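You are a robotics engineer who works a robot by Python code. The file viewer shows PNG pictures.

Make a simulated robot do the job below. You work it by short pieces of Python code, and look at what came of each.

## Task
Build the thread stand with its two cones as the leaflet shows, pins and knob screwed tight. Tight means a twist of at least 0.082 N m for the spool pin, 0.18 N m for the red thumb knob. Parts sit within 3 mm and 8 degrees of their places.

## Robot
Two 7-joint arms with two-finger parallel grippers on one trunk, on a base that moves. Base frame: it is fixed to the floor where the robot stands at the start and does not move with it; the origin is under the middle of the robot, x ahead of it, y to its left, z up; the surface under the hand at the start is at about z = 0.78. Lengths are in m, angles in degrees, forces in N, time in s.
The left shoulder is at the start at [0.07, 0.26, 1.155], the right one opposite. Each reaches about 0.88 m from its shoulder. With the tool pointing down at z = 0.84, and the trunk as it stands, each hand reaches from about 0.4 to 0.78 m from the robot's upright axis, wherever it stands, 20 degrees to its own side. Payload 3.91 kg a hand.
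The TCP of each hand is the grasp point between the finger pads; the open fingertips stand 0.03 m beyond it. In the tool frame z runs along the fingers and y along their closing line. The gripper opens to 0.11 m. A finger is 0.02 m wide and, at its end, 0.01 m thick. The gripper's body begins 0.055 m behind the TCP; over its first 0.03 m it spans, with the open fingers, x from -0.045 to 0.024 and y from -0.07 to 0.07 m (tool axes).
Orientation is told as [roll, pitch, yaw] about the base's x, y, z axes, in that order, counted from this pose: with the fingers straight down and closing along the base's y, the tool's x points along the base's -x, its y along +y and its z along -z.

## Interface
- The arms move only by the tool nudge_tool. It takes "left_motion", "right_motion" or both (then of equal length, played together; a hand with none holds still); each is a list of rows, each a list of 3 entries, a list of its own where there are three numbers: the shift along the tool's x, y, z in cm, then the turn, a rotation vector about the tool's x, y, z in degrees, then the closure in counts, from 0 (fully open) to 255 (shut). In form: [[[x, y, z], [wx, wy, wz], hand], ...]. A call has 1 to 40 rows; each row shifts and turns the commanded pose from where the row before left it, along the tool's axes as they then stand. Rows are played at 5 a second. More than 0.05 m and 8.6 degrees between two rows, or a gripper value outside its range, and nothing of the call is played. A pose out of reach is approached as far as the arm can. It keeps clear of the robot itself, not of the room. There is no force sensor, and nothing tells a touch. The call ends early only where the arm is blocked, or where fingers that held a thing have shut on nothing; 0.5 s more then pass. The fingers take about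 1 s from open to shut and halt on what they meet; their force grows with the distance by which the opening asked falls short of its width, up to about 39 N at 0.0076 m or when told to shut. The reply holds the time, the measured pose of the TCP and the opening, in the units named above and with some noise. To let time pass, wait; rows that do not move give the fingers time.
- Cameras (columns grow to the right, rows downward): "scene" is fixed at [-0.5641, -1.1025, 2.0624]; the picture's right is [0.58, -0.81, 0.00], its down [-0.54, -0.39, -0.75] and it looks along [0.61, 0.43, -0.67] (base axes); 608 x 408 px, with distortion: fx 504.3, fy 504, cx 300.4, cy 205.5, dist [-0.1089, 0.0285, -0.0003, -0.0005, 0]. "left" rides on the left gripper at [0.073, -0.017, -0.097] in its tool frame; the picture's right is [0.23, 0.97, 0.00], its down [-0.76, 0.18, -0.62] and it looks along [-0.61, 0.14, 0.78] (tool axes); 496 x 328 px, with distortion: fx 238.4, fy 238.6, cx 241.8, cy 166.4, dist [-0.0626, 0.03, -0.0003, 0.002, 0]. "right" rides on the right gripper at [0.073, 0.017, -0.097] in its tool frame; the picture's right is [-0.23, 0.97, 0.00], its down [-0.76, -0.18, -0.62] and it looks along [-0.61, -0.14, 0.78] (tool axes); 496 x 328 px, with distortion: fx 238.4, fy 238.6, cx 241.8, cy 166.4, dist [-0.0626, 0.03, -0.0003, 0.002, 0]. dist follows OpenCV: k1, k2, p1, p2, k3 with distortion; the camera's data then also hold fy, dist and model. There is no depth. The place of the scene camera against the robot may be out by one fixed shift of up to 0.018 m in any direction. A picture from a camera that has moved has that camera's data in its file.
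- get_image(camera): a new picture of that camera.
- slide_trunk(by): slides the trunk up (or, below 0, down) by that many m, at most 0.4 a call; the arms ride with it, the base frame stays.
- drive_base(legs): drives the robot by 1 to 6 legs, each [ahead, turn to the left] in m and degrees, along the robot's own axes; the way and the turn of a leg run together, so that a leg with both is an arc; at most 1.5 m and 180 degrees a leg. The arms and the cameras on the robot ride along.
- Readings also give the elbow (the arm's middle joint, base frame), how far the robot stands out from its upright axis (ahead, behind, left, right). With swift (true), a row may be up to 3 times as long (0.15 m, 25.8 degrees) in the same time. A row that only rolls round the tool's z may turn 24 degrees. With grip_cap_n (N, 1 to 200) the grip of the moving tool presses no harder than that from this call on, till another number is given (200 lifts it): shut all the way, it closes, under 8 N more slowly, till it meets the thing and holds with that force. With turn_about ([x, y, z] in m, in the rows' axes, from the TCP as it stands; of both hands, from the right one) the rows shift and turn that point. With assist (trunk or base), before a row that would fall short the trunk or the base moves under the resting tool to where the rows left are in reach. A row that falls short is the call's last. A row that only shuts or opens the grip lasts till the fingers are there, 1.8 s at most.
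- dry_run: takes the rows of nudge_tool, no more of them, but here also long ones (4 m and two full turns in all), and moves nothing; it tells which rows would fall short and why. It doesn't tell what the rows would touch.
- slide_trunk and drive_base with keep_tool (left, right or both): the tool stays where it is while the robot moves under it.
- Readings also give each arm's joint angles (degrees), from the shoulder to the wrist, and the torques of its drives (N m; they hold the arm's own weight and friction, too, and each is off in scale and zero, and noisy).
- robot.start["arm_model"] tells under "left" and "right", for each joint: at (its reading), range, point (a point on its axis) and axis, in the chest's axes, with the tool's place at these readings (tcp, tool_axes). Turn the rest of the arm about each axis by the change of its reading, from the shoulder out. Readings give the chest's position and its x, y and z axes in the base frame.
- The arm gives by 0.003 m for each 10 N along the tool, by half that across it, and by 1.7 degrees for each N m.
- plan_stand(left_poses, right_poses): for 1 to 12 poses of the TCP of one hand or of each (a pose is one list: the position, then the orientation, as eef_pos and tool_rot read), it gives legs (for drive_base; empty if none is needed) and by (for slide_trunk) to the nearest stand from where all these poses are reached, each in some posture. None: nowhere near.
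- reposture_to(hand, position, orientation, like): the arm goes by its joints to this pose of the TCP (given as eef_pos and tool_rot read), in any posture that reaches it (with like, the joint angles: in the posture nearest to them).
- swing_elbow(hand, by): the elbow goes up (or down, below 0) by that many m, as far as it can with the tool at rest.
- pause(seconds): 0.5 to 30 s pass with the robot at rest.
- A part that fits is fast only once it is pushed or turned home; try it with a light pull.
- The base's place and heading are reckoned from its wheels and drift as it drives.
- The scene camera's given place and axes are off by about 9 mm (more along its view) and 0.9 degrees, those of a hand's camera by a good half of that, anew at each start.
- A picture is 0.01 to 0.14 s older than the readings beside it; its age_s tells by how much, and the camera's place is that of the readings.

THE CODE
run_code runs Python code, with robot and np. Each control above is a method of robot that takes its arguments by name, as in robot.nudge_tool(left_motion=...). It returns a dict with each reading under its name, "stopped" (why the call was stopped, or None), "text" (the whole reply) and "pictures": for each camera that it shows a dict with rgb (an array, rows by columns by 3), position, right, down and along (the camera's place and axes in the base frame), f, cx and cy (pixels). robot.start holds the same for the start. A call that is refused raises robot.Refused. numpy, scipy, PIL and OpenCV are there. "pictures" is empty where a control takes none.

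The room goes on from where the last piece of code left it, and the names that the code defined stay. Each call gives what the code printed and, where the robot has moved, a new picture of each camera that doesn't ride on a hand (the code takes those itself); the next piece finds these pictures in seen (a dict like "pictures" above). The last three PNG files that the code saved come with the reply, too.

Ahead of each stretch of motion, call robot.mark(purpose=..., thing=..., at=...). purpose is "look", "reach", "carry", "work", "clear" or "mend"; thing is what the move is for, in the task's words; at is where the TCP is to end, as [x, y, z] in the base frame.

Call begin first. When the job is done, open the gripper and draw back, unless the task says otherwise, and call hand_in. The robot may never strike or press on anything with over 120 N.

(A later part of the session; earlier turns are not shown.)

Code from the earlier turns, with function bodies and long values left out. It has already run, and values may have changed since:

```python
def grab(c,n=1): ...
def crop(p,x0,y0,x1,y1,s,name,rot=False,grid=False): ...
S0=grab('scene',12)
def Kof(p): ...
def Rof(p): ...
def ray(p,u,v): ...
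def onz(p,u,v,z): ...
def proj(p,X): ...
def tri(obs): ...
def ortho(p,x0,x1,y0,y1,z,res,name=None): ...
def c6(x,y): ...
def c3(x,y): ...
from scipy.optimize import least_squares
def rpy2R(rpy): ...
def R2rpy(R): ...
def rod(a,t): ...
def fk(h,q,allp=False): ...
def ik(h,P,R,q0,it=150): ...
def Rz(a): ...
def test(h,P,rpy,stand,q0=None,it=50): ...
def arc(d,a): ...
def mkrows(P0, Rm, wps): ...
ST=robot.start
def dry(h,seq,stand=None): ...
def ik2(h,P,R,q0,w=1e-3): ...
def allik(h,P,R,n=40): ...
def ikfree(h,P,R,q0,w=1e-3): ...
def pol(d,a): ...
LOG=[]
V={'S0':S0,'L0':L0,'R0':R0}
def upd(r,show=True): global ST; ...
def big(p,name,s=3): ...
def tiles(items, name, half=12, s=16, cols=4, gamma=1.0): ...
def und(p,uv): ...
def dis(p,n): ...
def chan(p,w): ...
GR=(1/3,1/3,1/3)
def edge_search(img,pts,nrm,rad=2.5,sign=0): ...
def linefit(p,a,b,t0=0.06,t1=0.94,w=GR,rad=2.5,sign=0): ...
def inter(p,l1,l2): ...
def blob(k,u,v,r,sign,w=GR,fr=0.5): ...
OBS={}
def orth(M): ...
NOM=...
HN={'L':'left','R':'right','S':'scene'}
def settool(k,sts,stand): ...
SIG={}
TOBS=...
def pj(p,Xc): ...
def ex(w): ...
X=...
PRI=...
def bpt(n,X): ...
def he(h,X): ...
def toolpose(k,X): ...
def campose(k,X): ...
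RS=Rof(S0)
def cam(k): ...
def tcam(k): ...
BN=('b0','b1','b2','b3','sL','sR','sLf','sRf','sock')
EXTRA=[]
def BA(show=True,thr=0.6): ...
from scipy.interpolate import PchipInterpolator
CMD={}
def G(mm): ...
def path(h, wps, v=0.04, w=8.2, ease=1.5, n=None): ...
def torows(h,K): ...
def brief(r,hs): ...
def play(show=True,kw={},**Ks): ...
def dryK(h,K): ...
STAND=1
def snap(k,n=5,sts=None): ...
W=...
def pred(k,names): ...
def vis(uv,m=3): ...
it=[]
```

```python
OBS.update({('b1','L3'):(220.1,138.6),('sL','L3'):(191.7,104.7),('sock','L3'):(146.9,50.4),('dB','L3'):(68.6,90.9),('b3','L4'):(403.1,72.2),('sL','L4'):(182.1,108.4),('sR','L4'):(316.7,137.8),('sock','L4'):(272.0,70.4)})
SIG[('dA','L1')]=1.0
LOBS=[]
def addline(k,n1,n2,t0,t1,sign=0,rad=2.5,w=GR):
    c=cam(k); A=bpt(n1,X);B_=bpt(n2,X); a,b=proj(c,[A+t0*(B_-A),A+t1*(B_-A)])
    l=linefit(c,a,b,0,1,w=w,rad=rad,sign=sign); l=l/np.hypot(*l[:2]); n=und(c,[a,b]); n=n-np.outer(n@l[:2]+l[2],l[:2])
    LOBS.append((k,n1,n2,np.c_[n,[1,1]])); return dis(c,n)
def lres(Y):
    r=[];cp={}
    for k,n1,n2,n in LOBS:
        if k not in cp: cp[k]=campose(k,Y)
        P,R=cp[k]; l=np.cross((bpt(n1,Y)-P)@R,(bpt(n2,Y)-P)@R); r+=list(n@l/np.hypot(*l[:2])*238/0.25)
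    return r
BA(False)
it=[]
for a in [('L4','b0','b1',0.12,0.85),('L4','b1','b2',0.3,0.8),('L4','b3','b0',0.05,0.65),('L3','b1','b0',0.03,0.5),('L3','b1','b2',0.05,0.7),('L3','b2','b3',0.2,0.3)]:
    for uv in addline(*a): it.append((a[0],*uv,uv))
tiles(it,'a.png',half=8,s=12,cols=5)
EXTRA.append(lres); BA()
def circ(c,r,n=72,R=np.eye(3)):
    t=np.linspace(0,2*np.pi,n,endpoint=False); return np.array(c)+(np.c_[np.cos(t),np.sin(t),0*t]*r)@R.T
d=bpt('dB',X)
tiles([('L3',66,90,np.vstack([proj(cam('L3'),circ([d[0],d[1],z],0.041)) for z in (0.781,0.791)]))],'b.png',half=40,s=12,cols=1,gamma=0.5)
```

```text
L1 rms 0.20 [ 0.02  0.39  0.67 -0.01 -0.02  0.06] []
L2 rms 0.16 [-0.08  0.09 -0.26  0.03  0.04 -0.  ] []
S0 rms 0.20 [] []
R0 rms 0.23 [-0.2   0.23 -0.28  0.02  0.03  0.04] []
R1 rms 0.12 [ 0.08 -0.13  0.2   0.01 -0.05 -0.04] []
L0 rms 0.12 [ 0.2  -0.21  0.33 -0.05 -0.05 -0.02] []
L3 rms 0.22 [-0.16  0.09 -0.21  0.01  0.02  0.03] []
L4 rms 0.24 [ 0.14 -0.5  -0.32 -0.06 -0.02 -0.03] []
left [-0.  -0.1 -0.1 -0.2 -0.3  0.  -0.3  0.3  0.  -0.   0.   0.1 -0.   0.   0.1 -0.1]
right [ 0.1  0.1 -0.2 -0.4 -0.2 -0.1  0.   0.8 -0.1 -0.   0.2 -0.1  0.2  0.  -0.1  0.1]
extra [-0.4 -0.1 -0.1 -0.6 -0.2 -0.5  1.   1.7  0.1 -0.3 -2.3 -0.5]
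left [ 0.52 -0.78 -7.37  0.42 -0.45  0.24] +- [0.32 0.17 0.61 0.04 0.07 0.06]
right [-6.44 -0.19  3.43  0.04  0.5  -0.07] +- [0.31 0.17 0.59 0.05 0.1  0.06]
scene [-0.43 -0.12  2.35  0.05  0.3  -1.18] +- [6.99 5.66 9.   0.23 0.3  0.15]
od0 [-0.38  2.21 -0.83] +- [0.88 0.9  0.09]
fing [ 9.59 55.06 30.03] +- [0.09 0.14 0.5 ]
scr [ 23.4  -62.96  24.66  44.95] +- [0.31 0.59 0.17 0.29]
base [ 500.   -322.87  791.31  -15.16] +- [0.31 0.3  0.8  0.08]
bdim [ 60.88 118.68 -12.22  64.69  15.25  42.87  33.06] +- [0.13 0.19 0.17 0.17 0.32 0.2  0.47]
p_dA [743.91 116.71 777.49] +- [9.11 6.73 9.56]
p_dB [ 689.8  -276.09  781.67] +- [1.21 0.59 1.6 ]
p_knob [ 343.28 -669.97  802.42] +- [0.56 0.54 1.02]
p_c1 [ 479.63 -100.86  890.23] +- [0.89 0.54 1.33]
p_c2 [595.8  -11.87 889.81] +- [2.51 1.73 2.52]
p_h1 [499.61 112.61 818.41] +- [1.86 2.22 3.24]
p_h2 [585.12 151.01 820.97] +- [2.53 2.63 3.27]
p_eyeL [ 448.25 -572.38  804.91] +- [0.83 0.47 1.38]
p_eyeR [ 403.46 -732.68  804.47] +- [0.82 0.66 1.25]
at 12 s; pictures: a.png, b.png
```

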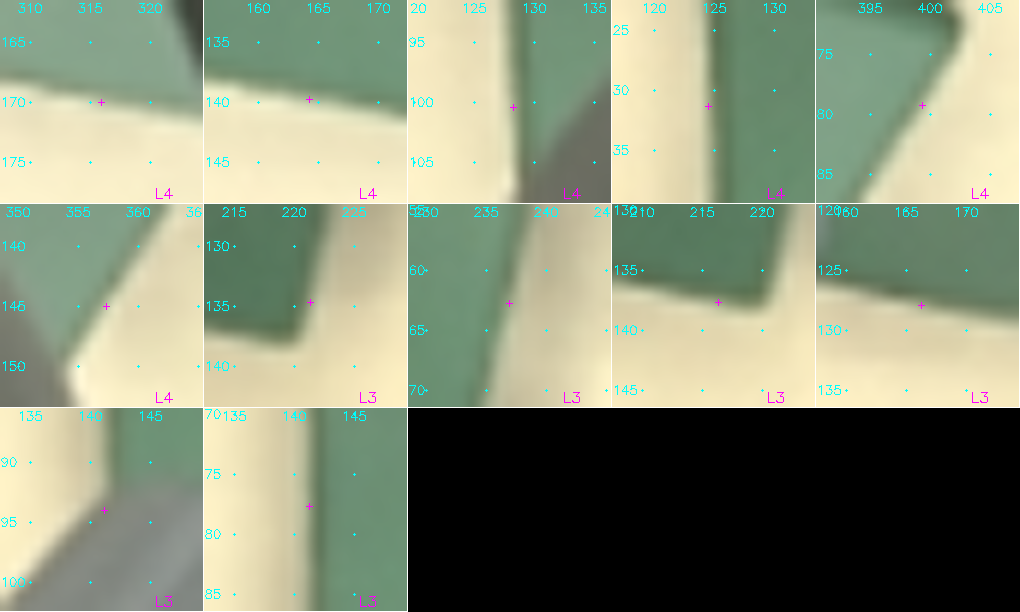

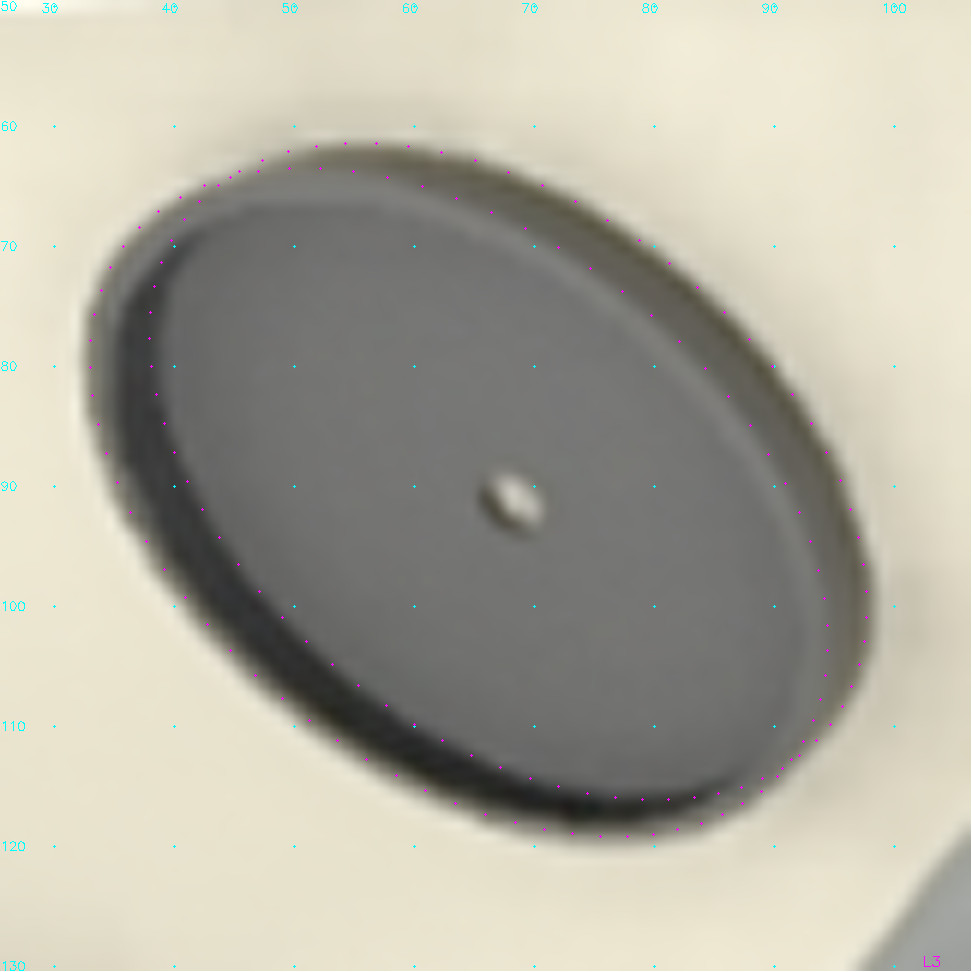

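```python
for k in ('L3','L4'):
    P,R=toolpose(k,X); print(k,P,R2rpy(R))
def sync(h,k):
    P,R=toolpose(k,X); o=R2rpy(R); o[2]+=360*np.round((CMD[h]['o'][2]-o[2])/360)
    print('sync',h,np.round((P-CMD[h]['P'])*1e3,2),np.round(o-CMD[h]['o'],2)); CMD[h].update(P=P,R=R,o=o)
sync('left','L4')
play(left=path('left',[([0.60,-0.275,0.895],220,None),([0.6898,-0.2761,0.845],255,None)])); snap('L5')
P,R=toolpose('L5',X); print(P,R2rpy(R))
big(V['L5'],'a.png')
uv=proj(cam('L5'),d)[0]
tiles([('L5',*uv,np.vstack([proj(cam('L5'),circ([d[0],d[1],z],r_)) for z,r_ in ((0.781,.041),(0.791,.041),(0.784,.0035))]))],'b.png',half=65,s=8,cols=1,gamma=0.5)
tiles([('L5',*uv)],'c.png',half=12,s=24,cols=1,gamma=0.5)
```

```text
L3 [ 0.4309 -0.3187  1.0089] [ 0.2469 -0.0278 75.108 ]
L4 [ 0.5205 -0.3141  0.8995] [ -0.082   -0.0549 165.3214]
sync left [ 0.46  0.86 -0.48] [-0.08 -0.05  0.32]
t 15.2 stopped: None chest [0.0879, -0.0543, 1.2956]
  left [0.6895, -0.276, 0.8461] [0.1, -0.3, -105.4] w 0.1099 err mm [-0.3  0.1  1.1] 
   q [76.1, 2.6, -106.3, 40.5, -68.2, 3.5, 57.5] tq [27.54, 1.63, 4.7, -1.68, -0.23, -0.13, 0.08]
  ** left joints allow a turn about the tool's z of [260.0, -140.0]
[ 0.69   -0.2764  0.8453] [   0.0857   -0.2963 -105.4465]
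at 15 s; pictures: scene, a.png, b.png, c.png
```

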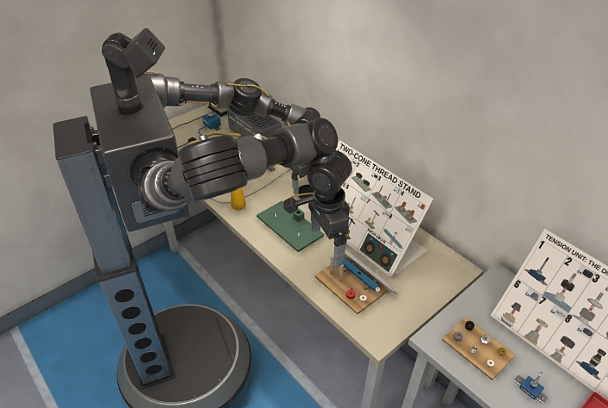

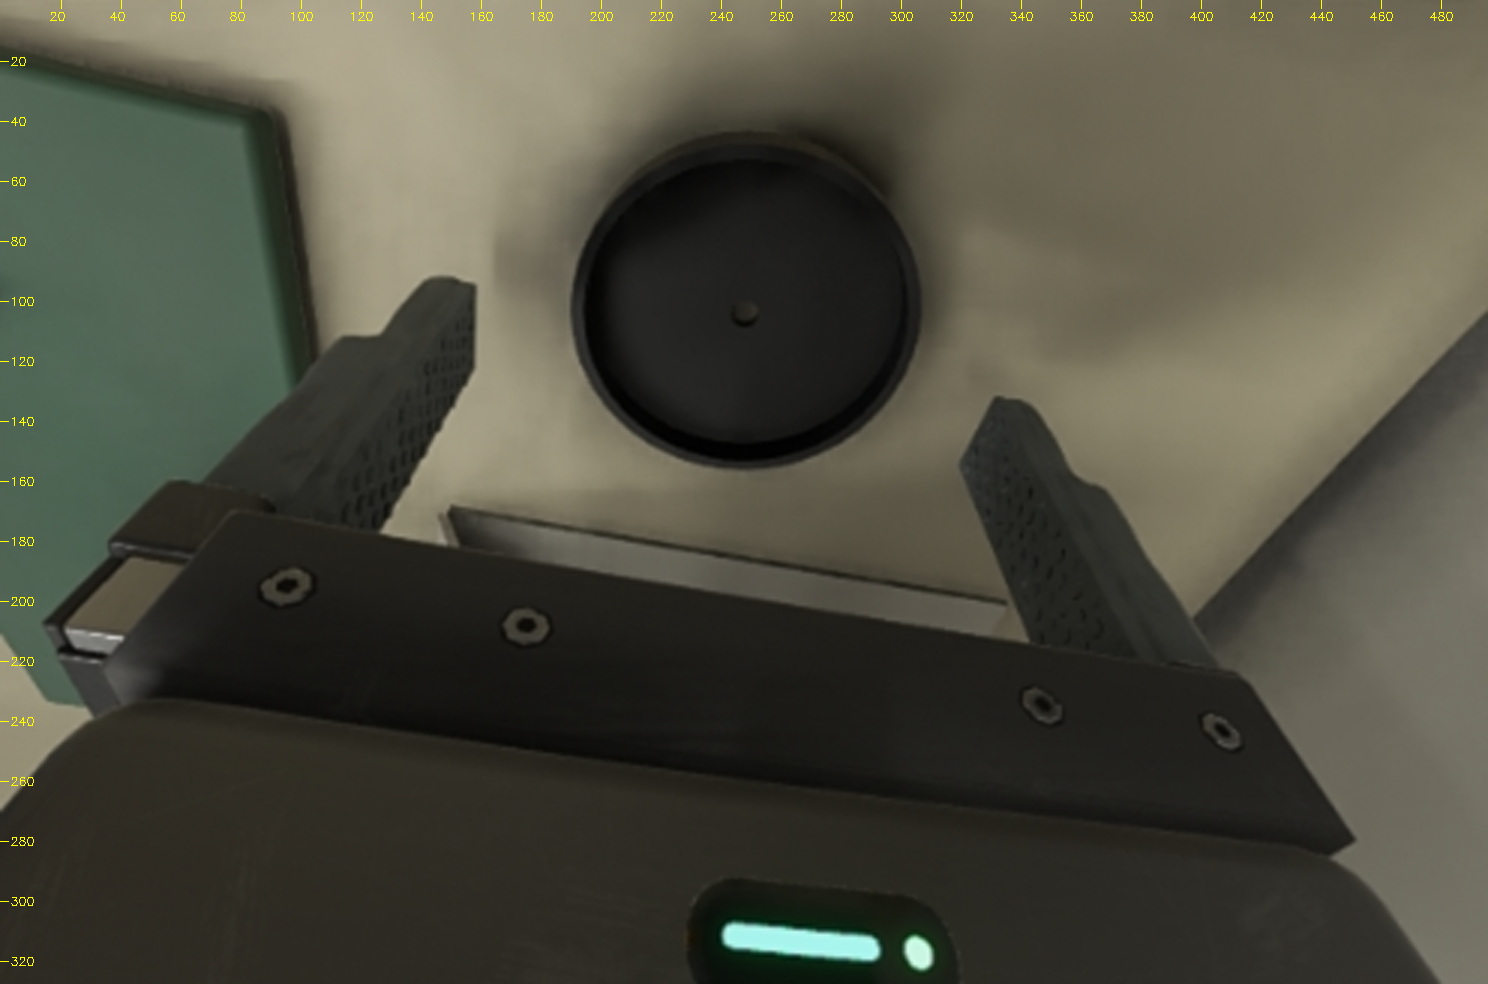

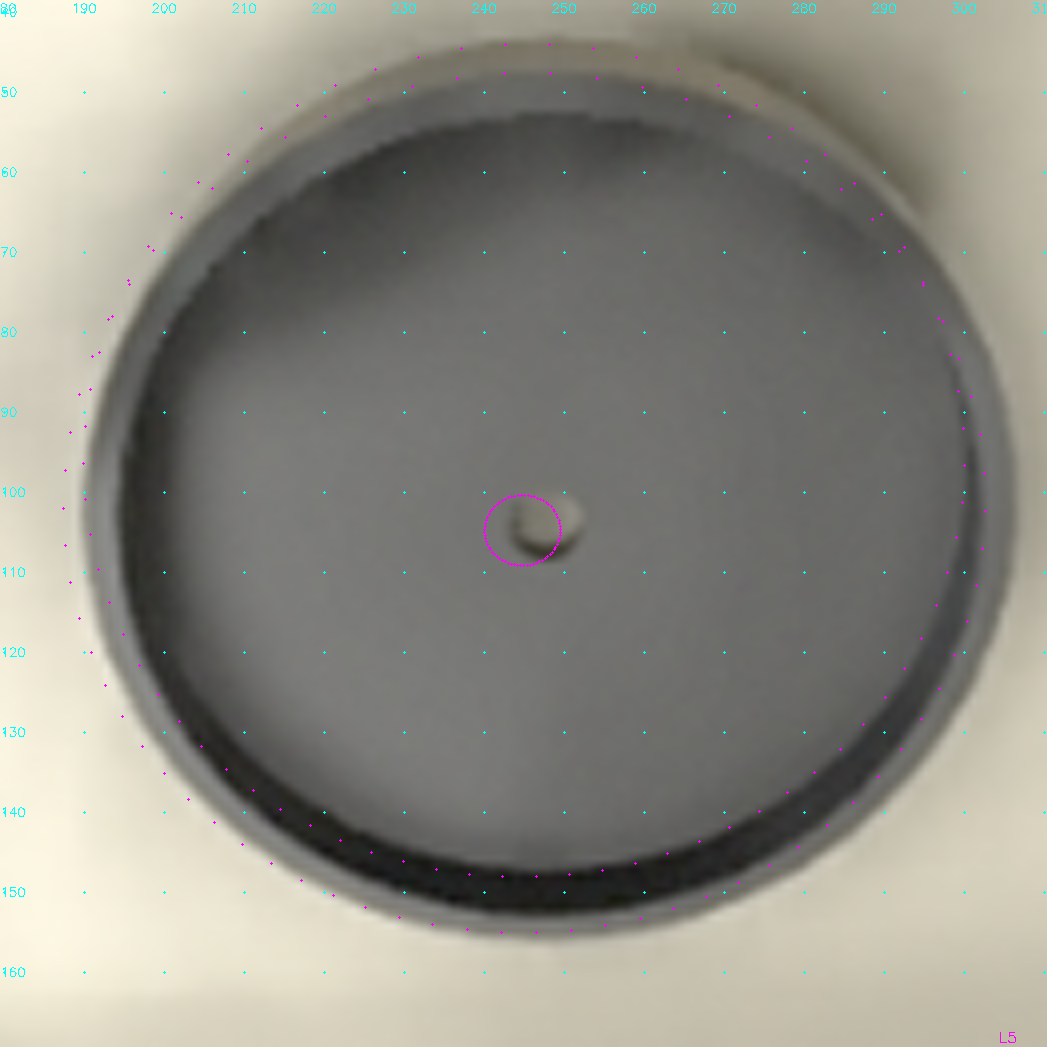

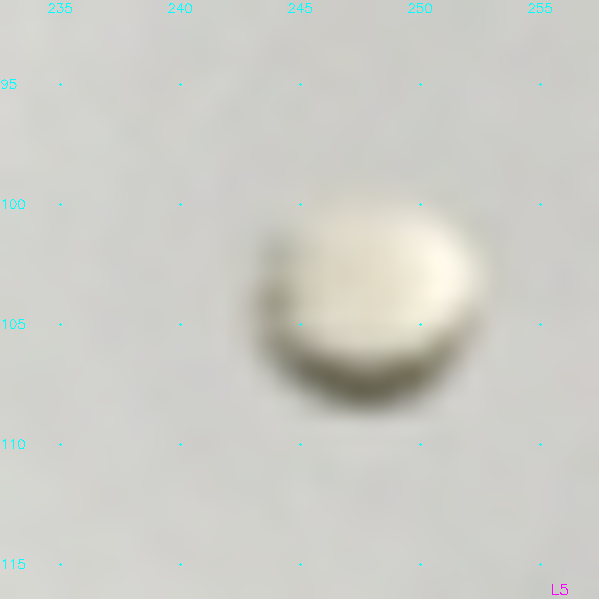

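```python
OBS[('dB','L5')]=(247.8,103.3)
for k in list(PRI):
    if k.startswith('v_'): PRI[k]=(0,[.5,.5,.5,.08,.08,.08])
BA(False)
uv=dict(pred('L5',['b2','b3']))
tiles([('L5',*uv['b2'],uv['b2']),('L5',*uv['b3'],uv['b3'])],'a.png',half=14,s=16,cols=2,gamma=0.7)
def fitcirc(c,cen,r,free='xyzr',R=np.eye(3),sign=0,rad=2.5,w=GR,ang=None,n=120,iters=3,gmin=0.3):
    # fits a level circle to picture edges; c: camera dict (base or tool frame)
    x=np.r_[cen,r].astype(float); idx=['xyzr'.index(a) for a in free]; img=chan(c,w); t=np.linspace(0,360,n,endpoint=False)
    m=np.ones(n,bool) if ang is None else np.any([((t-a)%360)<=(b-a) for a,b in ang],0)
    Rc=Rof(c)
    for i in range(iters):
        uv=proj(c,circ(x[:3],x[3],n,R)); tg=np.roll(uv,-1,0)-np.roll(uv,1,0); nr=np.c_[tg[:,1],-tg[:,0]]; nr/=np.linalg.norm(nr,axis=1)[:,None]
        nr*=np.sign(((uv-uv.mean(0))*nr).sum(1))[:,None]
        mm=m&(uv[:,0]>3)&(uv[:,1]>3)&(uv[:,0]<img.shape[1]-3)
        e,g=edge_search(img,uv[mm],nr[mm],rad if i==0 else min(rad,1.5),sign); e=e[g>gmin*np.percentile(g,75)]
        D=np.c_[und(c,e),np.ones(len(e))]@Rc.T
        def f(z):
            y=x.copy(); y[idx]=z; nz=R[:,2]; tt=((y[:3]-c['position'])@nz)/(D@nz); Q=c['position']+D*tt[:,None]
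            return (np.linalg.norm(Q-y[:3],axis=1)-y[3])/tt*c['f']
        s=least_squares(f,x[idx],loss='soft_l1',f_scale=0.2,x_scale=1e-3); x[idx]=s.x
    return x,np.median(np.abs(s.fun)),e
for k in ('L3','L5'):
    x,m,e=fitcirc(cam(k),[*bpt('dB',X)[:2],0.7915],0.0413,'xyr',ang=[(160,370)] if k=='L5' else [(-50,80)]); print(k,x,m)
BA()
```

```text
L3 [ 0.6908 -0.276   0.7915  0.0414] 0.11236196158021877
L5 [ 0.6916 -0.276   0.7915  0.0415] 0.10545199685228446
L1 rms 0.20 [ 0.14  0.4   0.84 -0.01 -0.03  0.07] []
L2 rms 0.15 [ 0.02  0.1  -0.24  0.04  0.01  0.01] []
S0 rms 0.21 [] []
R0 rms 0.23 [-0.24  0.17 -0.28  0.02  0.04  0.05] []
R1 rms 0.11 [ 0.05 -0.17  0.23  0.02 -0.07 -0.06] []
L0 rms 0.12 [ 0.24 -0.15  0.28 -0.05 -0.06 -0.02] []
L3 rms 0.23 [-0.07 -0.07 -0.16 -0.01  0.    0.  ] []
L4 rms 0.24 [ 0.37 -0.73 -0.36 -0.1  -0.04 -0.03] []
L5 rms 0.08 [-0.35  0.22 -0.1   0.01  0.01  0.  ] []
left [ 0.  -0.   0.  -0.2 -0.2  0.  -0.3  0.3  0.   0.  -0.   0.1 -0.  -0.   0.1 -0.1]
right [ 0.1  0.1 -0.2 -0.5 -0.2 -0.1  0.1  0.8 -0.1 -0.   0.1 -0.1  0.1  0.  -0.1  0.1]
extra [-0.4  0.  -0.  -0.5 -0.3 -0.5  0.9  1.7  0.2 -0.3 -2.4 -0.6]
left [ 0.63 -0.76 -7.47  0.44 -0.47  0.27] +- [0.32 0.18 0.61 0.04 0.08 0.06]
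right [-6.38 -0.13  3.36  0.05  0.49 -0.05] +- [0.31 0.18 0.6  0.05 0.1  0.06]
scene [-0.96  0.88  4.72  0.02  0.34 -1.24] +- [7.05 5.76 8.95 0.23 0.3  0.15]
od0 [-0.05  2.19 -0.84] +- [0.98 1.01 0.1 ]
fing [ 9.59 55.1  30.03] +- [0.09 0.15 0.5 ]
scr [ 23.41 -63.    24.7   45.01] +- [0.32 0.6  0.17 0.3 ]
base [ 500.31 -323.12  791.34  -15.2 ] +- [0.35 0.33 0.83 0.08]
bdim [ 60.9  118.72 -12.24  64.72  15.23  42.88  33.06] +- [0.13 0.2  0.17 0.17 0.32 0.2  0.48]
p_dA [744.24 116.42 777.77] +- [9.23 6.81 9.67]
p_dB [ 691.55 -276.2   780.44] +- [0.45 0.42 0.96]
p_knob [ 343.36 -670.21  802.57] +- [0.61 0.58 1.02]
p_c1 [ 479.74 -101.02  890.59] +- [0.94 0.57 1.38]
p_c2 [595.93 -12.08 890.14] +- [2.58 1.77 2.61]
p_h1 [499.75 112.13 819.02] +- [1.94 2.33 3.37]
p_h2 [585.25 150.48 821.52] +- [2.64 2.74 3.41]
p_eyeL [ 448.45 -572.63  804.95] +- [0.86 0.51 1.4 ]
p_eyeR [ 403.62 -733.01  804.43] +- [0.87 0.71 1.27]
at 15 s; pictures: a.png
```

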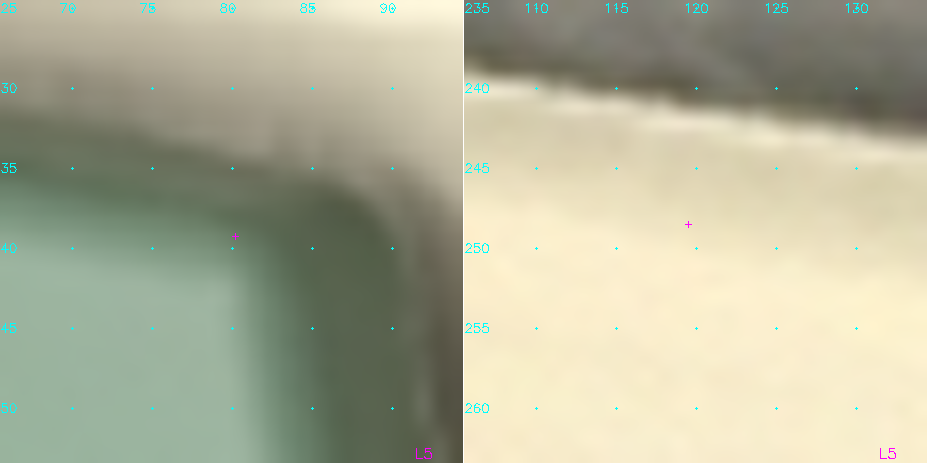

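```python
def hold(h,g=None,n=1):
    c=CMD[h]; return np.tile(np.r_[c['P'],c['o'],c['g'] if g is None else g],(n,1))
def addgrip(K,g,n=1):
    k=K[-1].copy(); k[6]=g; return np.vstack([K]+[k]*n)
K=path('left',[([0.6918,-0.2760,0.8122],[0,0.1,255],G(97))],v=0.015)
play(left=addgrip(K,255),kw=dict(grip_cap_n=20)); snap('L6')
P,R=toolpose('L6',X); print(P,R2rpy(R))
tc=tcam('L6')
x,m,e=fitcirc(tc,[0,0,0.022],0.0415,'xyz',rad=4,ang=[(-60,60),(120,240)]); print(x,m)
tiles([('L6',*proj(tc,x[:3])[0],e)],'a.png',half=80,s=7,cols=1,gamma=0.5)
```

```text
t 17.3 stopped: None chest [0.0878, -0.0545, 1.2956]
  left [0.6904, -0.2768, 0.8132] [0.1, -0.1, -105.1] w 0.0822 err mm [-1.4 -0.8  1. ] 
   q [72.6, -1.8, -109.9, 29.6, -65.1, 7.2, 53.2] tq [26.65, 1.02, 3.3, -1.94, -0.33, -0.16, 0.06]
  ** left joints allow a turn about the tool's z of [250.0, -290.0]
[ 0.6912 -0.2765  0.8128] [   0.0767   -0.0663 -105.218 ]
[ 0.0018 -0.      0.0212  0.0415] 0.11375268779975758
at 17 s; pictures: scene, a.png
```

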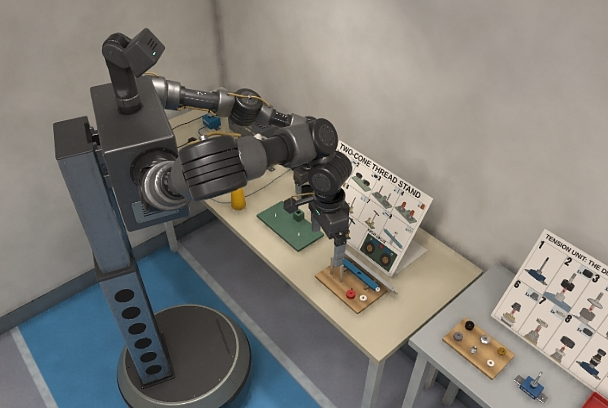

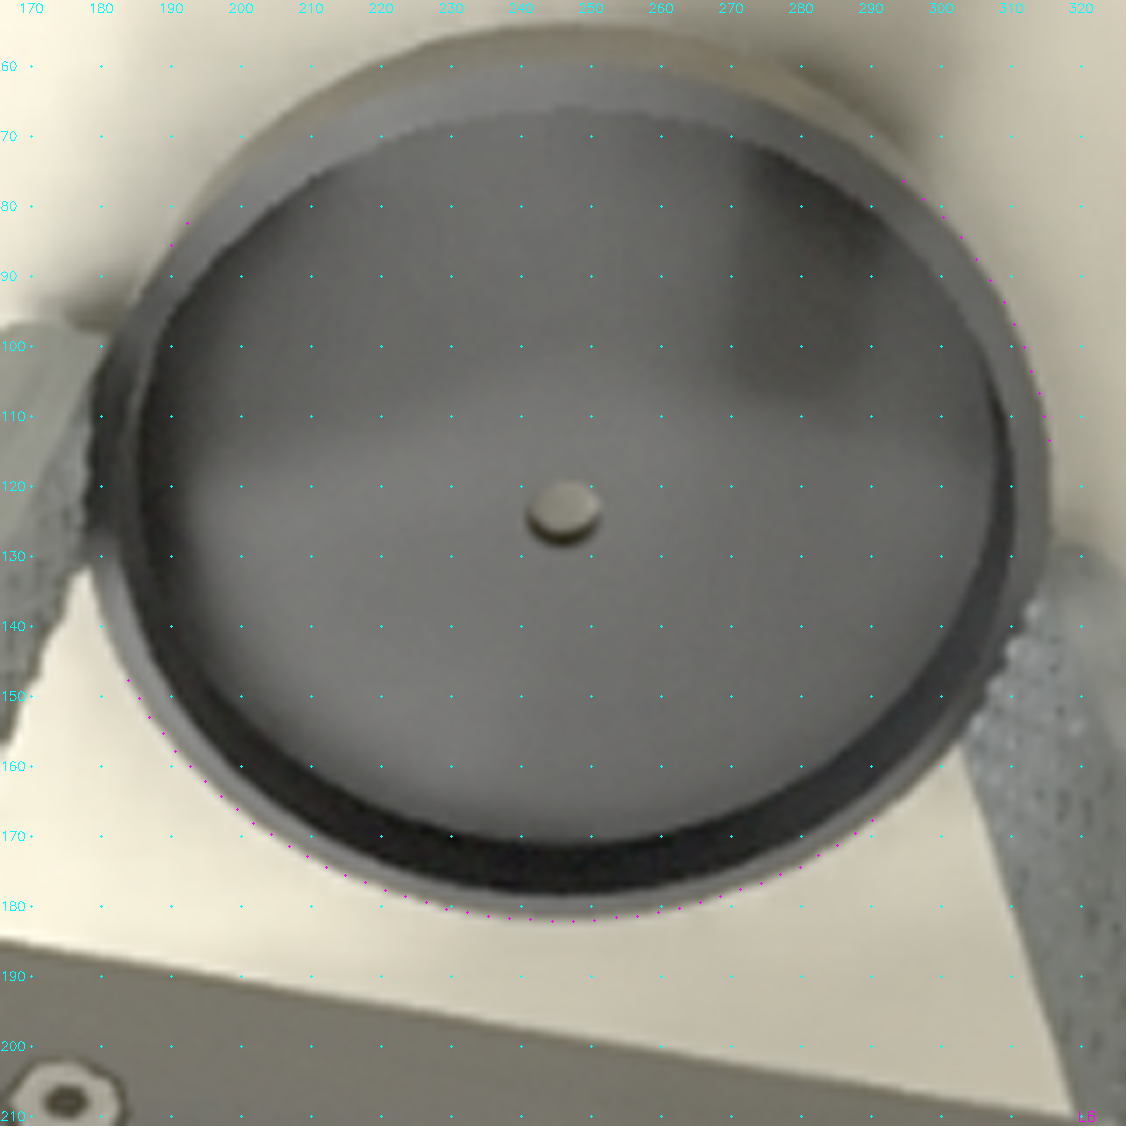

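```python
def onplane(c,u,v,ax,val):
    o,d=ray(c,u,v); return o+d*(val-o[ax])/d[ax]
for z in (0.027,0.029,0.031): print(z,onplane(tc,246.1,123.8,2,z))
print(fitcirc(tc,[0.001,0,0.0212],0.0385,'xyr',rad=2,ang=[(-30,30),(120,240)])[:2])
print(fitcirc(tc,[0.001,0,0.0212],0.0415,'xyr',rad=2,ang=[(-20,60),(120,240)])[:2])
sR=bpt('sR',X); print(sR)
Rt=rpy2R([0,0,255])
Pt=sR-Rt@np.array([0.046,-0.018,0.045]); print(Pt)
robot.mark(purpose='carry',thing='black dish onto the right stud',at=[0.4715,-0.384,0.824])
play(left=path('left',[([0.685,-0.272,0.852],None,None),([0.59,-0.275,0.885],None,None),([0.51,-0.35,0.88],None,None),(Pt,[0,0,255],None)],v=0.035)); snap('L7')
P,R=toolpose('L7',X); print(P,R2rpy(R))
big(V['L7'],'a.png')
uv=dict(pred('L7',['sR','sRf','sock','b0','b3'])); print(uv)
tiles([('L7',*uv['sR'],[uv['sR'],uv['sRf']]),('L7',246,124)],'b.png',half=12,s=24,cols=2,gamma=0.7)
```

```text
0.027 [ 0.0037 -0.0004  0.027 ]
0.029 [ 0.0026 -0.0001  0.029 ]
0.031 [0.0016 0.0002 0.031 ]
(array([ 0.0018, -0.    ,  0.0212,  0.0384]), np.float64(0.1068828468824767))
(array([ 0.0018, -0.    ,  0.0212,  0.0415]), np.float64(0.1177106431185222))
[ 0.4715 -0.3824  0.8066]
[ 0.477  -0.4315  0.8516]
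t 20.2 stopped: None chest [0.0885, -0.0547, 1.2947]
  left [0.4792, -0.4166, 0.8564] [0.1, -0.1, -105.1] w 0.0822 err mm [ 2.2 14.9  4.8] 
   q [74.0, -23.4, -106.5, 35.4, -72.2, -0.6, 77.9] tq [22.91, -2.87, 4.0, -1.24, -0.1, 0.02, 0.0]
  ** left hand out of reach, approached as far as the arm can row 12 (row 12: joint 2 at its end (1 is at the shoulder); short by 0.012 m and 0.0 degrees)
  ** left joints allow a turn about the tool's z of [260.0, -110.0]
[ 0.4788 -0.4176  0.8569] [   0.1002   -0.0583 -105.2627]
{'sR': array([231.5525,  60.6573]), 'sRf': array([232.5315,  54.3943]), 'sock': array([385.7866, -51.0495]), 'b0': array([157.8224, 111.7341]), 'b3': array([304.5903, 141.4612])}
at 20 s; pictures: scene, a.png, b.png
```

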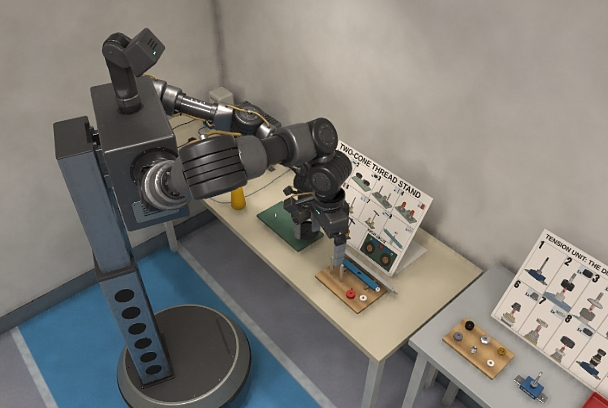

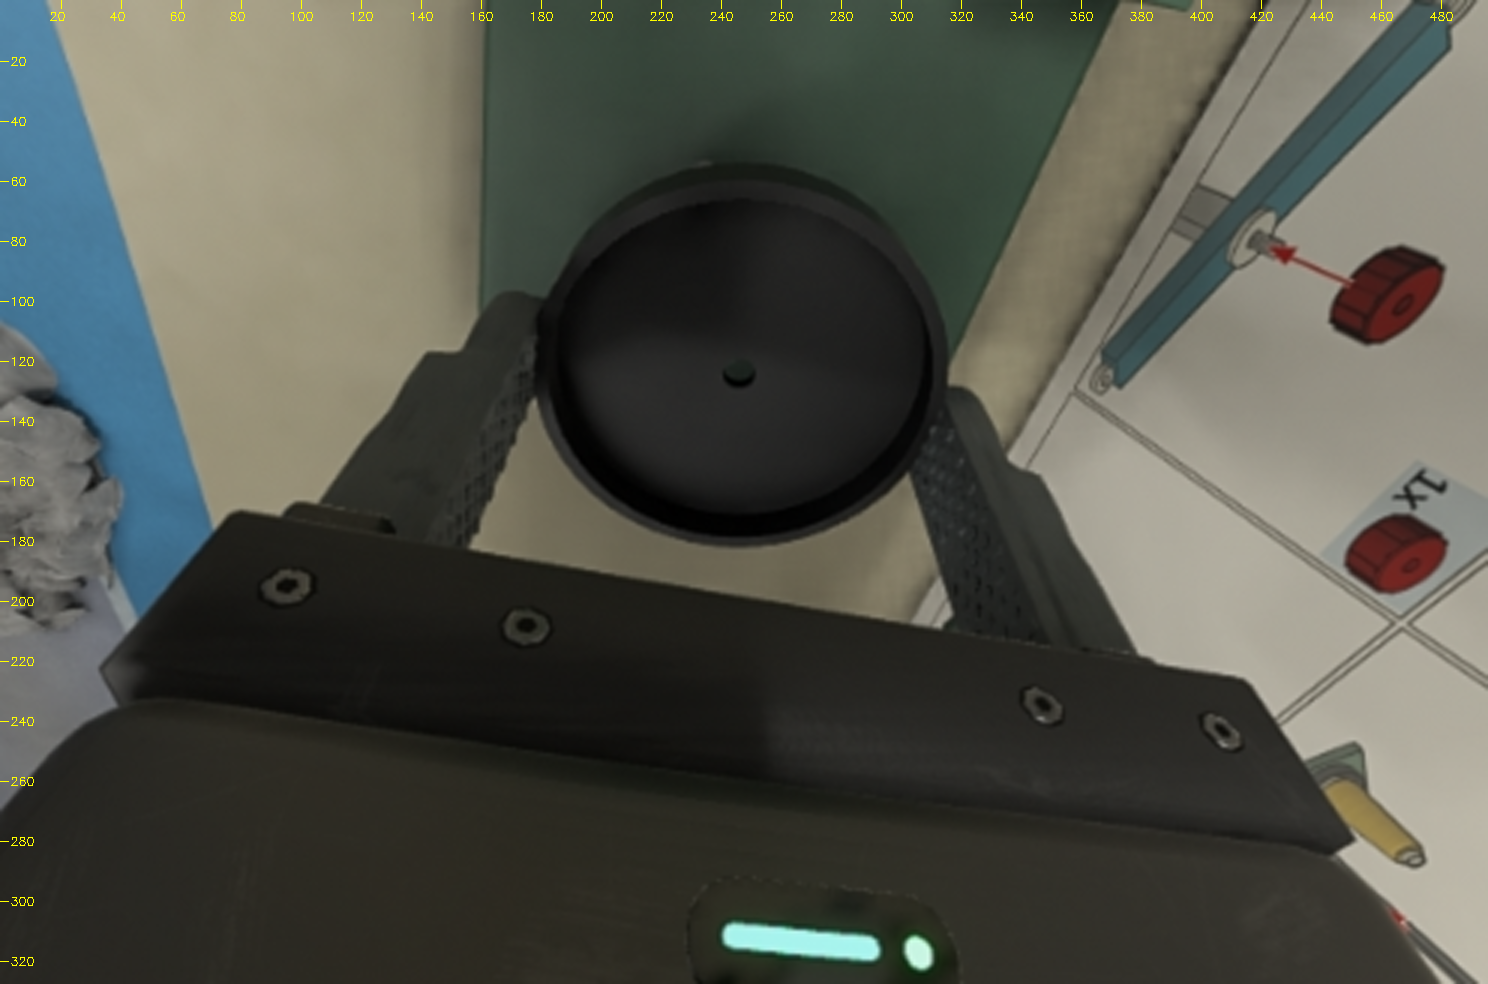

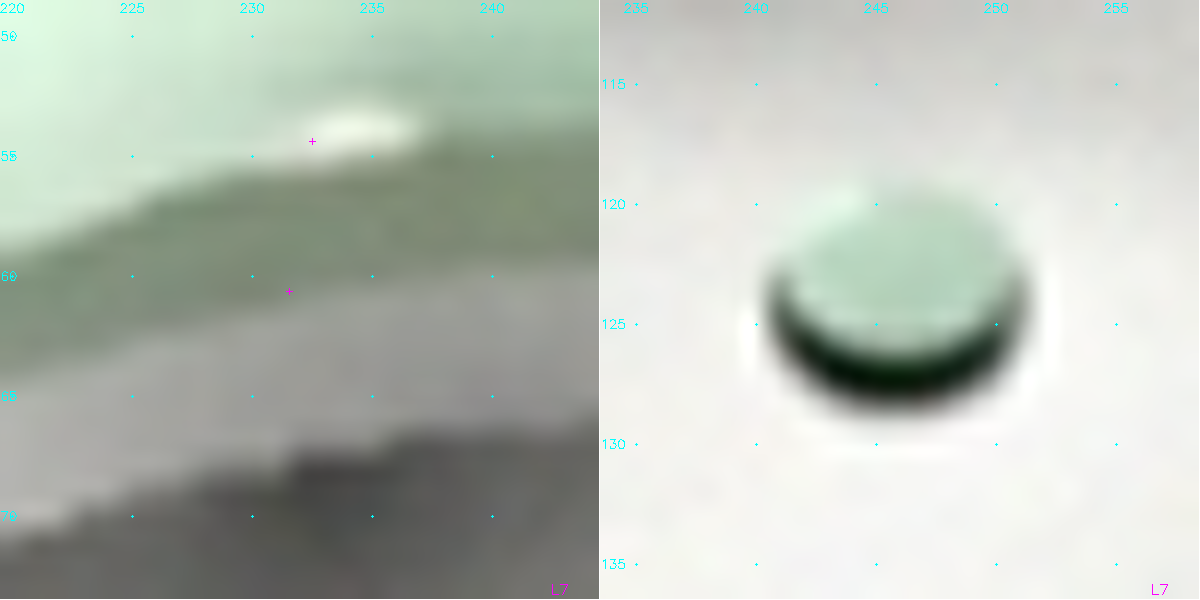

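```python
print(robot.dry_run(left_motion=[[[0,0,0],[0,0,0],255]])['text'])
print(robot.dry_run(left_motion=[[[-0.3,0,0],[0,0,0],255]])['text'])
print(robot.dry_run(left_motion=[[[-1,0,0],[0,0,0],255]])['text'])
print(robot.dry_run(left_motion=[[[-2,0,0],[0,0,0],255]])['text'])
print(V['L7']['position'],grab('left')['position'])
def fkw(h,s):
    p,r=fk(h,s[h+'_joint angles']); Rc=np.array(s['chest axes']).T; return Rc@p+s['chest position'],Rc@r
Cm=np.mean([s['chest position'] for s in LOG[1:]],0); Rm=orth(np.mean([np.array(s['chest axes']).T for s in LOG[1:]],0))
for s,k in zip(LOG[1:],['L2','L3','L4','L5','L6','L7']):
    p,r=fk('left',s['left_joint angles']); print(k,(Rm@p+Cm-V[k]['tP'])*1e3,R2rpy(Rm@r)-R2rpy(V[k]['tR']),(np.array(s['left_eef_pos'])-V[k]['tP'])*2e3)
it=[]
for a in [('L7','b0','b1',0.08,0.35),('L7','b3','b2',0.12,0.38)]:
    for uv in addline(*a,rad=4): it.append((a[0],*uv,uv))
print(np.array(lres(X))[-4:]*0.25)
tiles(it,'a.png',half=8,s=12,cols=4,gamma=0.6)
OBS[('sRf','L7')]=(234.2,56.6); SIG[('sRf','L7')]=0.5
OBS[('sLf','L4')]=(185.3,101.2); SIG[('sLf','L4')]=0.4
OBS[('sRf','L4')]=(314.0,130.0); SIG[('sRf','L4')]=0.5
BA()
```

```text
every row is in reach
every row is in reach
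left hand would fall short: row 1 (row 1: joint 2 at its end (1 is at the shoulder); short by 0.01 m and 0.0 degrees; the last pose is in reach with the trunk moved by -0.05 m; with assist the robot looks for a place from which the rows are in reach)
left hand would fall short: row 1 (row 1: joint 2 at its end (1 is at the shoulder); short by 0.02 m and 0.0 degrees; the last pose is in reach with the trunk moved by -0.15 m; with assist the robot looks for a place from which the rows are in reach)
[ 0.4812 -0.3437  0.954 ] [ 0.4812 -0.3437  0.954 ]
L2 [0.9949 1.0198 0.4311] [-0.1    -0.043   0.0509] [ 1.836  -0.1631  0.6333]
L3 [0.4225 1.2097 0.8244] [0.0017 0.0396 0.0231] [0.007  0.5657 0.0608]
L4 [0.4918 0.3695 0.0352] [ 0.1002 -0.0468 -0.1223] [0.9605 2.8806 1.1133]
L5 [0.7246 1.6515 0.2406] [-0.0264  0.0056 -0.0271] [-0.9898  0.826   1.605 ]
L6 [1.3129 1.6254 0.4979] [ 0.0637  0.0415 -0.0848] [-1.5828 -0.5963  0.8425]
L7 [-0.3915  1.0146 -0.3786] [-0.0238 -0.0596 -0.0879] [ 0.7505  1.9942 -0.9511]
[1.2028 1.3603 2.0702 2.676 ]
L1 rms 0.21 [ 0.26  0.3   0.86 -0.02 -0.04  0.08] [('b3', array([ 0.6, -0. ]))]
L2 rms 0.15 [ 0.01  0.07 -0.23  0.04  0.01  0.01] []
S0 rms 0.21 [] []
R0 rms 0.23 [-0.26  0.19 -0.15  0.03  0.05  0.05] [('b1', array([ 0.1, -0.6]))]
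R1 rms 0.10 [ 0.12 -0.16  0.28  0.02 -0.08 -0.06] []
L0 rms 0.11 [ 0.26 -0.18  0.27 -0.05 -0.06 -0.01] []
L3 rms 0.25 [ 0.1  -0.25 -0.09 -0.02 -0.02  0.01] []
L4 rms 0.35 [ 0.58 -0.92 -0.04 -0.11 -0.05 -0.02] [('b3', array([0.7, 0.2])), ('sRf', array([-0.9, -0.3]))]
L5 rms 0.04 [-0.2   0.02 -0.01  0.    0.    0.  ] []
L7 rms 0.30 [-0.52  0.5  -0.51  0.    0.02  0.  ] []
left [ 0.1 -0.   0.  -0.2 -0.2  0.1 -0.3  0.4  0.1 -0.1  0.   0.1 -0.   0.   0.1 -0. ]
right [ 0.   0.1 -0.2 -0.5 -0.2 -0.1  0.1  0.8 -0.1 -0.   0.1 -0.1  0.1  0.  -0.1  0.1]
extra [-0.2  0.4 -0.1 -0.4  0.1 -0.4  0.7  1.5  0.1 -0.4 -2.1 -0.2  0.1 -0.3  0.2  0.4]
left [ 0.98 -0.83 -7.58  0.45 -0.55  0.24] +- [0.33 0.18 0.63 0.04 0.07 0.06]
right [-6.04 -0.09  3.28  0.05  0.38 -0.05] +- [0.32 0.17 0.62 0.05 0.1  0.06]
scene [-0.59  0.82  4.55 -0.01  0.3  -1.2 ] +- [7.04 5.71 8.92 0.23 0.3  0.15]
od0 [-0.28  1.55 -0.8 ] +- [0.97 0.99 0.1 ]
fing [ 9.62 55.18 30.03] +- [0.09 0.16 0.5 ]
scr [ 23.59 -63.1   24.76  45.12] +- [0.32 0.6  0.17 0.31]
base [ 500.61 -323.33  792.1   -15.14] +- [0.3  0.31 0.76 0.08]
bdim [ 60.94 118.63 -12.21  64.81  15.03  42.87  32.81] +- [0.13 0.19 0.15 0.16 0.31 0.2  0.46]
p_dA [744.23 116.28 778.31] +- [9.25 6.8  9.67]
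p_dB [ 691.7  -276.16  781.16] +- [0.42 0.41 0.92]
p_knob [ 343.89 -670.35  803.29] +- [0.56 0.55 0.99]
p_c1 [ 479.57 -101.31  891.24] +- [0.95 0.56 1.38]
p_c2 [595.88 -12.18 890.58] +- [2.59 1.77 2.61]
p_h1 [499.87 112.05 819.  ] +- [1.95 2.33 3.38]
p_h2 [585.44 150.54 821.57] +- [2.66 2.75 3.42]
p_eyeL [ 448.84 -572.77  805.8 ] +- [0.83 0.48 1.37]
p_eyeR [ 404.22 -733.11  805.1 ] +- [0.83 0.68 1.25]
at 20 s; pictures: scene, a.png
```

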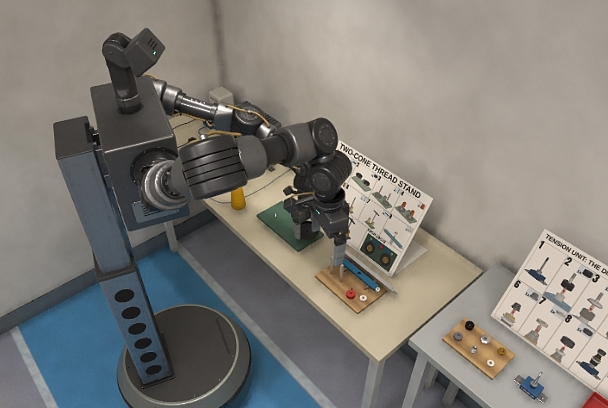

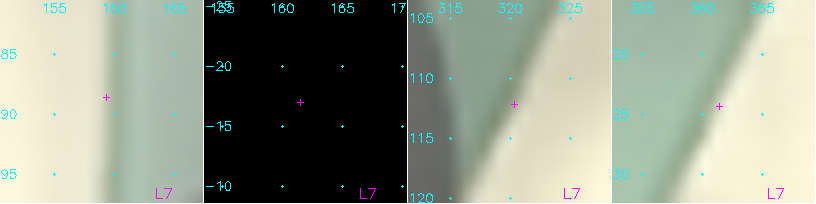

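```python
CH={1:(Cm,Rm)}; FKO={('left',1):np.array([0.6,1.15,0.27])/1e3}
def settool(k,sts,stand):
    p=V[k]; h=HN[k[0]]; p['stand']=stand
    Rt=Rof(p)@NOM[h][1].T; Ps=[p['position']-Rt@NOM[h][0]]; Rs=[Rt]
    for s in sts: Ps.append(np.array(s[h+'_eef_pos'])); Rs.append(rpy2R(s[h+'_tool_rot']))
    if stand in CH:
        c,Q=CH[stand]; F=[fk(h,s[h+'_joint angles']) for s in sts]
        p['fkd']=np.mean([Q@f[0]+c for f in F],0)-np.mean(Ps,0)
        if (h,stand) in FKO:
            for f in F: Ps.append(Q@f[0]+c-FKO[(h,stand)]); Rs.append(Q@f[1])
    p['tP']=np.mean(Ps,0); p['tR']=orth(np.mean(Rs,0)); p['ns']=len(Ps); p['Ps']=np.array(Ps)
for s,k in zip(LOG[1:],['L2','L3','L4','L5','L6','L7']): settool(k,[s],1)
del LOBS[-2]; addline('L7','b0','b1',0.08,0.27)
BA(False); print(X['base'],X['left'],bpt('sR',X),bpt('sL',X))
tc=tcam('L7'); x,m,e=fitcirc(tc,[0.0018,0,0.0212],0.0384,'xyz',rad=2,ang=[(-30,30),(120,240)]); print(x,m)
dish_in=np.array([x[0],x[1],0.0335])
P,R=toolpose('L7',X); CMD['left'].update(P=P,o=np.array([0.09,-0.08,254.75]),R=rpy2R([0.09,-0.08,254.75]))
T=bpt('sR',X)-Rt@dish_in+[0,0,0.0015]; print(P,T)
print(dryK('left',path('left',[(T,255,None),(T-[0,0,0.018],255,None)])))
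play(left=path('left',[(T+[0,-0.002,0.005],255,None),(T,255,None)],v=0.015)); snap('L8')
P,R=toolpose('L8',X); print(P,R2rpy(R),(V['L8']['Ps']-T)*1e3)
uv=dict(pred('L8',['sR','sRf','sock']));
tiles([('L8',246,122,proj(cam('L8'),circ(bpt('sR',X),0.0021,24))),('L8',246,122)],'b.png',half=12,s=24,cols=2,gamma=0.7); big(V['L8'],'a.png',2)
```

```text
[ 500.4493 -323.3848  791.9739  -15.1605] [ 0.8741 -0.8195 -7.5883  0.4453 -0.5181  0.247 ] [ 0.4717 -0.3828  0.807 ] [ 0.5056 -0.2576  0.807 ]
[ 0.0019 -0.      0.0211  0.0384] 0.013058229497634882
[ 0.4781 -0.4171  0.8562] [ 0.4713 -0.3846  0.842 ]
every row is in reach
t 21.6 stopped: None chest [0.0868, -0.0551, 1.2952]
  left [0.4718, -0.386, 0.8426] [-0.1, 0.2, -104.9] w 0.0822 err mm [ 0.5 -1.4  0.6] 
   q [72.4, -16.2, -103.4, 49.9, -73.0, -7.5, 84.5] tq [22.65, -1.44, 5.6, -0.24, -0.21, -0.12, 0.07]
  ** left joints allow a turn about the tool's z of [280.0, -100.0]
[ 0.4722 -0.3868  0.8422] [  -0.1298    0.1776 -104.9202] [[ 1.1245 -3.2392 -0.3302]
 [ 0.5287 -1.3942  0.595 ]
 [ 1.0307 -1.9731  0.2369]]
at 22 s; pictures: scene, b.png, a.png
```

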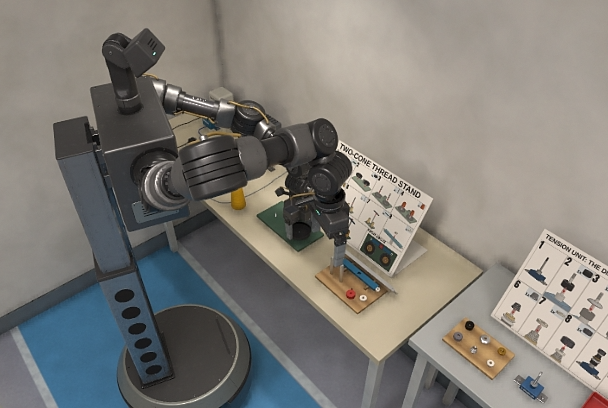

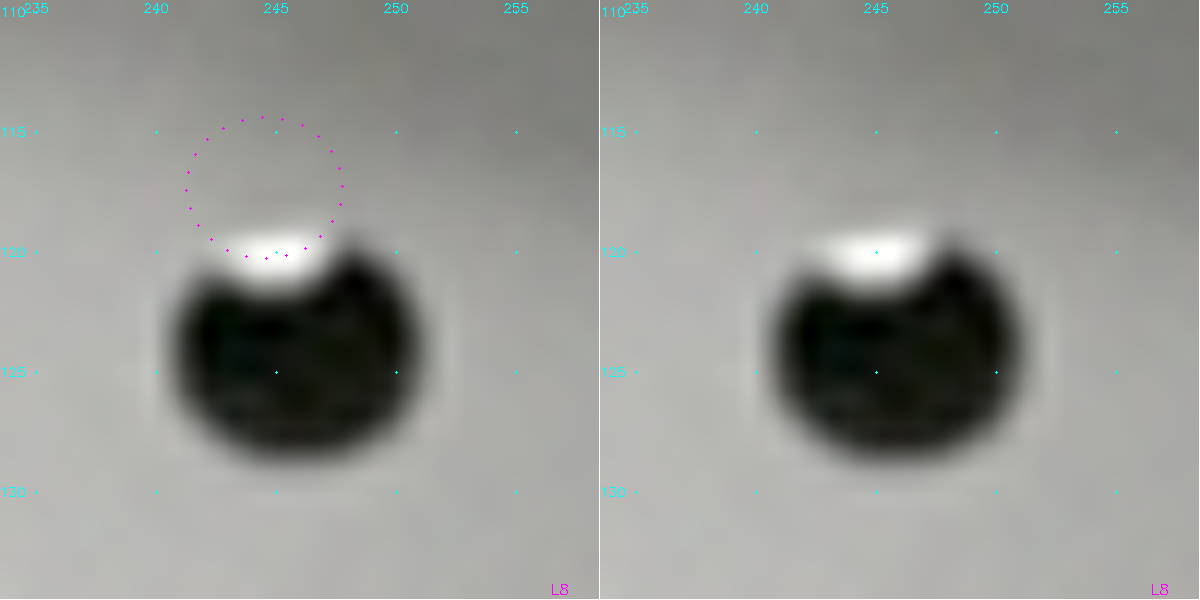

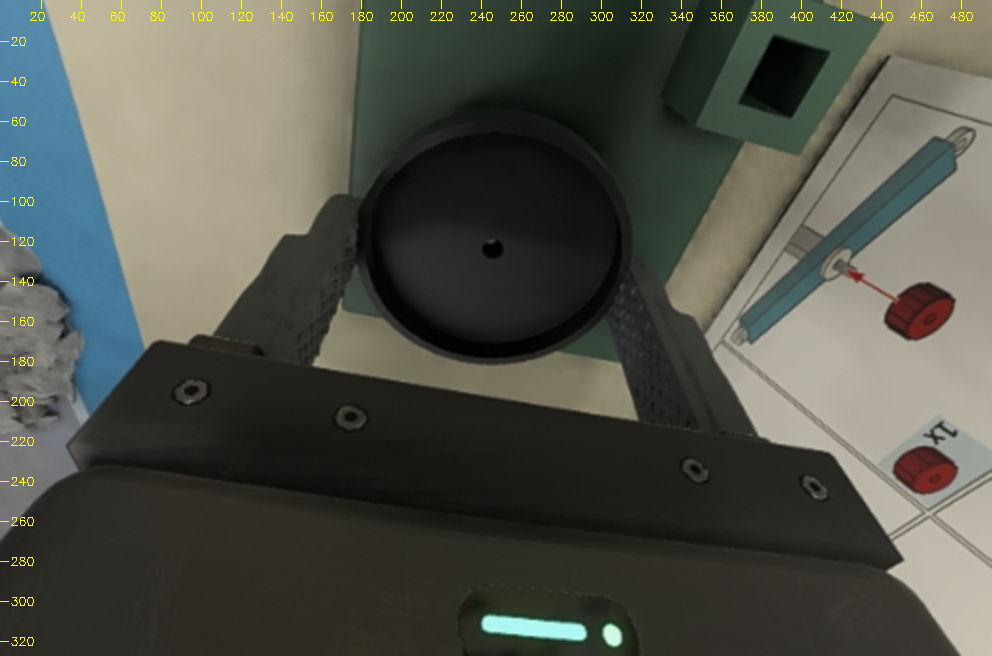

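```python
s_t=onplane(tc,244.7,118.6,2,0.035); print(s_t,dish_in)
dxy=Rt@np.r_[(s_t-dish_in)[:2],0]; print(dxy)
P0=CMD['left']['P']
play(left=path('left',[(P0+dxy+[0,0,-0.0005],None,None),(P0+dxy+[0,0,-0.004],None,None),(P0+dxy+[0,0,-0.0165],None,None)],v=0.004,ease=2.5)); snap('L9')
P,R=toolpose('L9',X); print(P,R2rpy(R))
print(fitcirc(tcam('L9'),[0.0018,0,0.0212],0.0384,'xyz',rad=2,ang=[(-30,30),(120,240)])[:2])
uv=dict(pred('L9',['sR','sRf','sock'])); uv8=dict(pred('L8',['sock']))
tiles([('L9',246,127,proj(cam('L9'),circ(bpt('sR',X),0.0021,24))),('L8',*uv8['sock'],uv8['sock']),('L9',*uv['sock'],uv['sock'])],'b.png',half=28,s=10,cols=3,gamma=0.7); big(V['L9'],'a.png',2)
```

```text
[ 0.0029 -0.0011  0.035 ] [ 0.0019 -0.      0.0335]
[-0.0008  0.0013  0.    ]
t 23.3 stopped: None chest [0.0866, -0.0546, 1.2946]
  left [0.4715, -0.3839, 0.8265] [0.2, 0.0, -104.8] w 0.0822 err mm [ 1.  -0.6  1. ] 
   q [70.8, -16.6, -104.5, 47.8, -71.2, -7.9, 83.1] tq [20.13, -2.87, 4.34, -0.46, -0.58, 0.21, 0.04]
  ** left joints allow a turn about the tool's z of [280.0, -120.0]
[ 0.472  -0.3846  0.8262] [   0.124     0.0329 -104.8321]
(array([ 0.0019, -0.0001,  0.021 ,  0.0384]), np.float64(0.013295789957720924))
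at 23 s; pictures: scene, b.png, a.png
```

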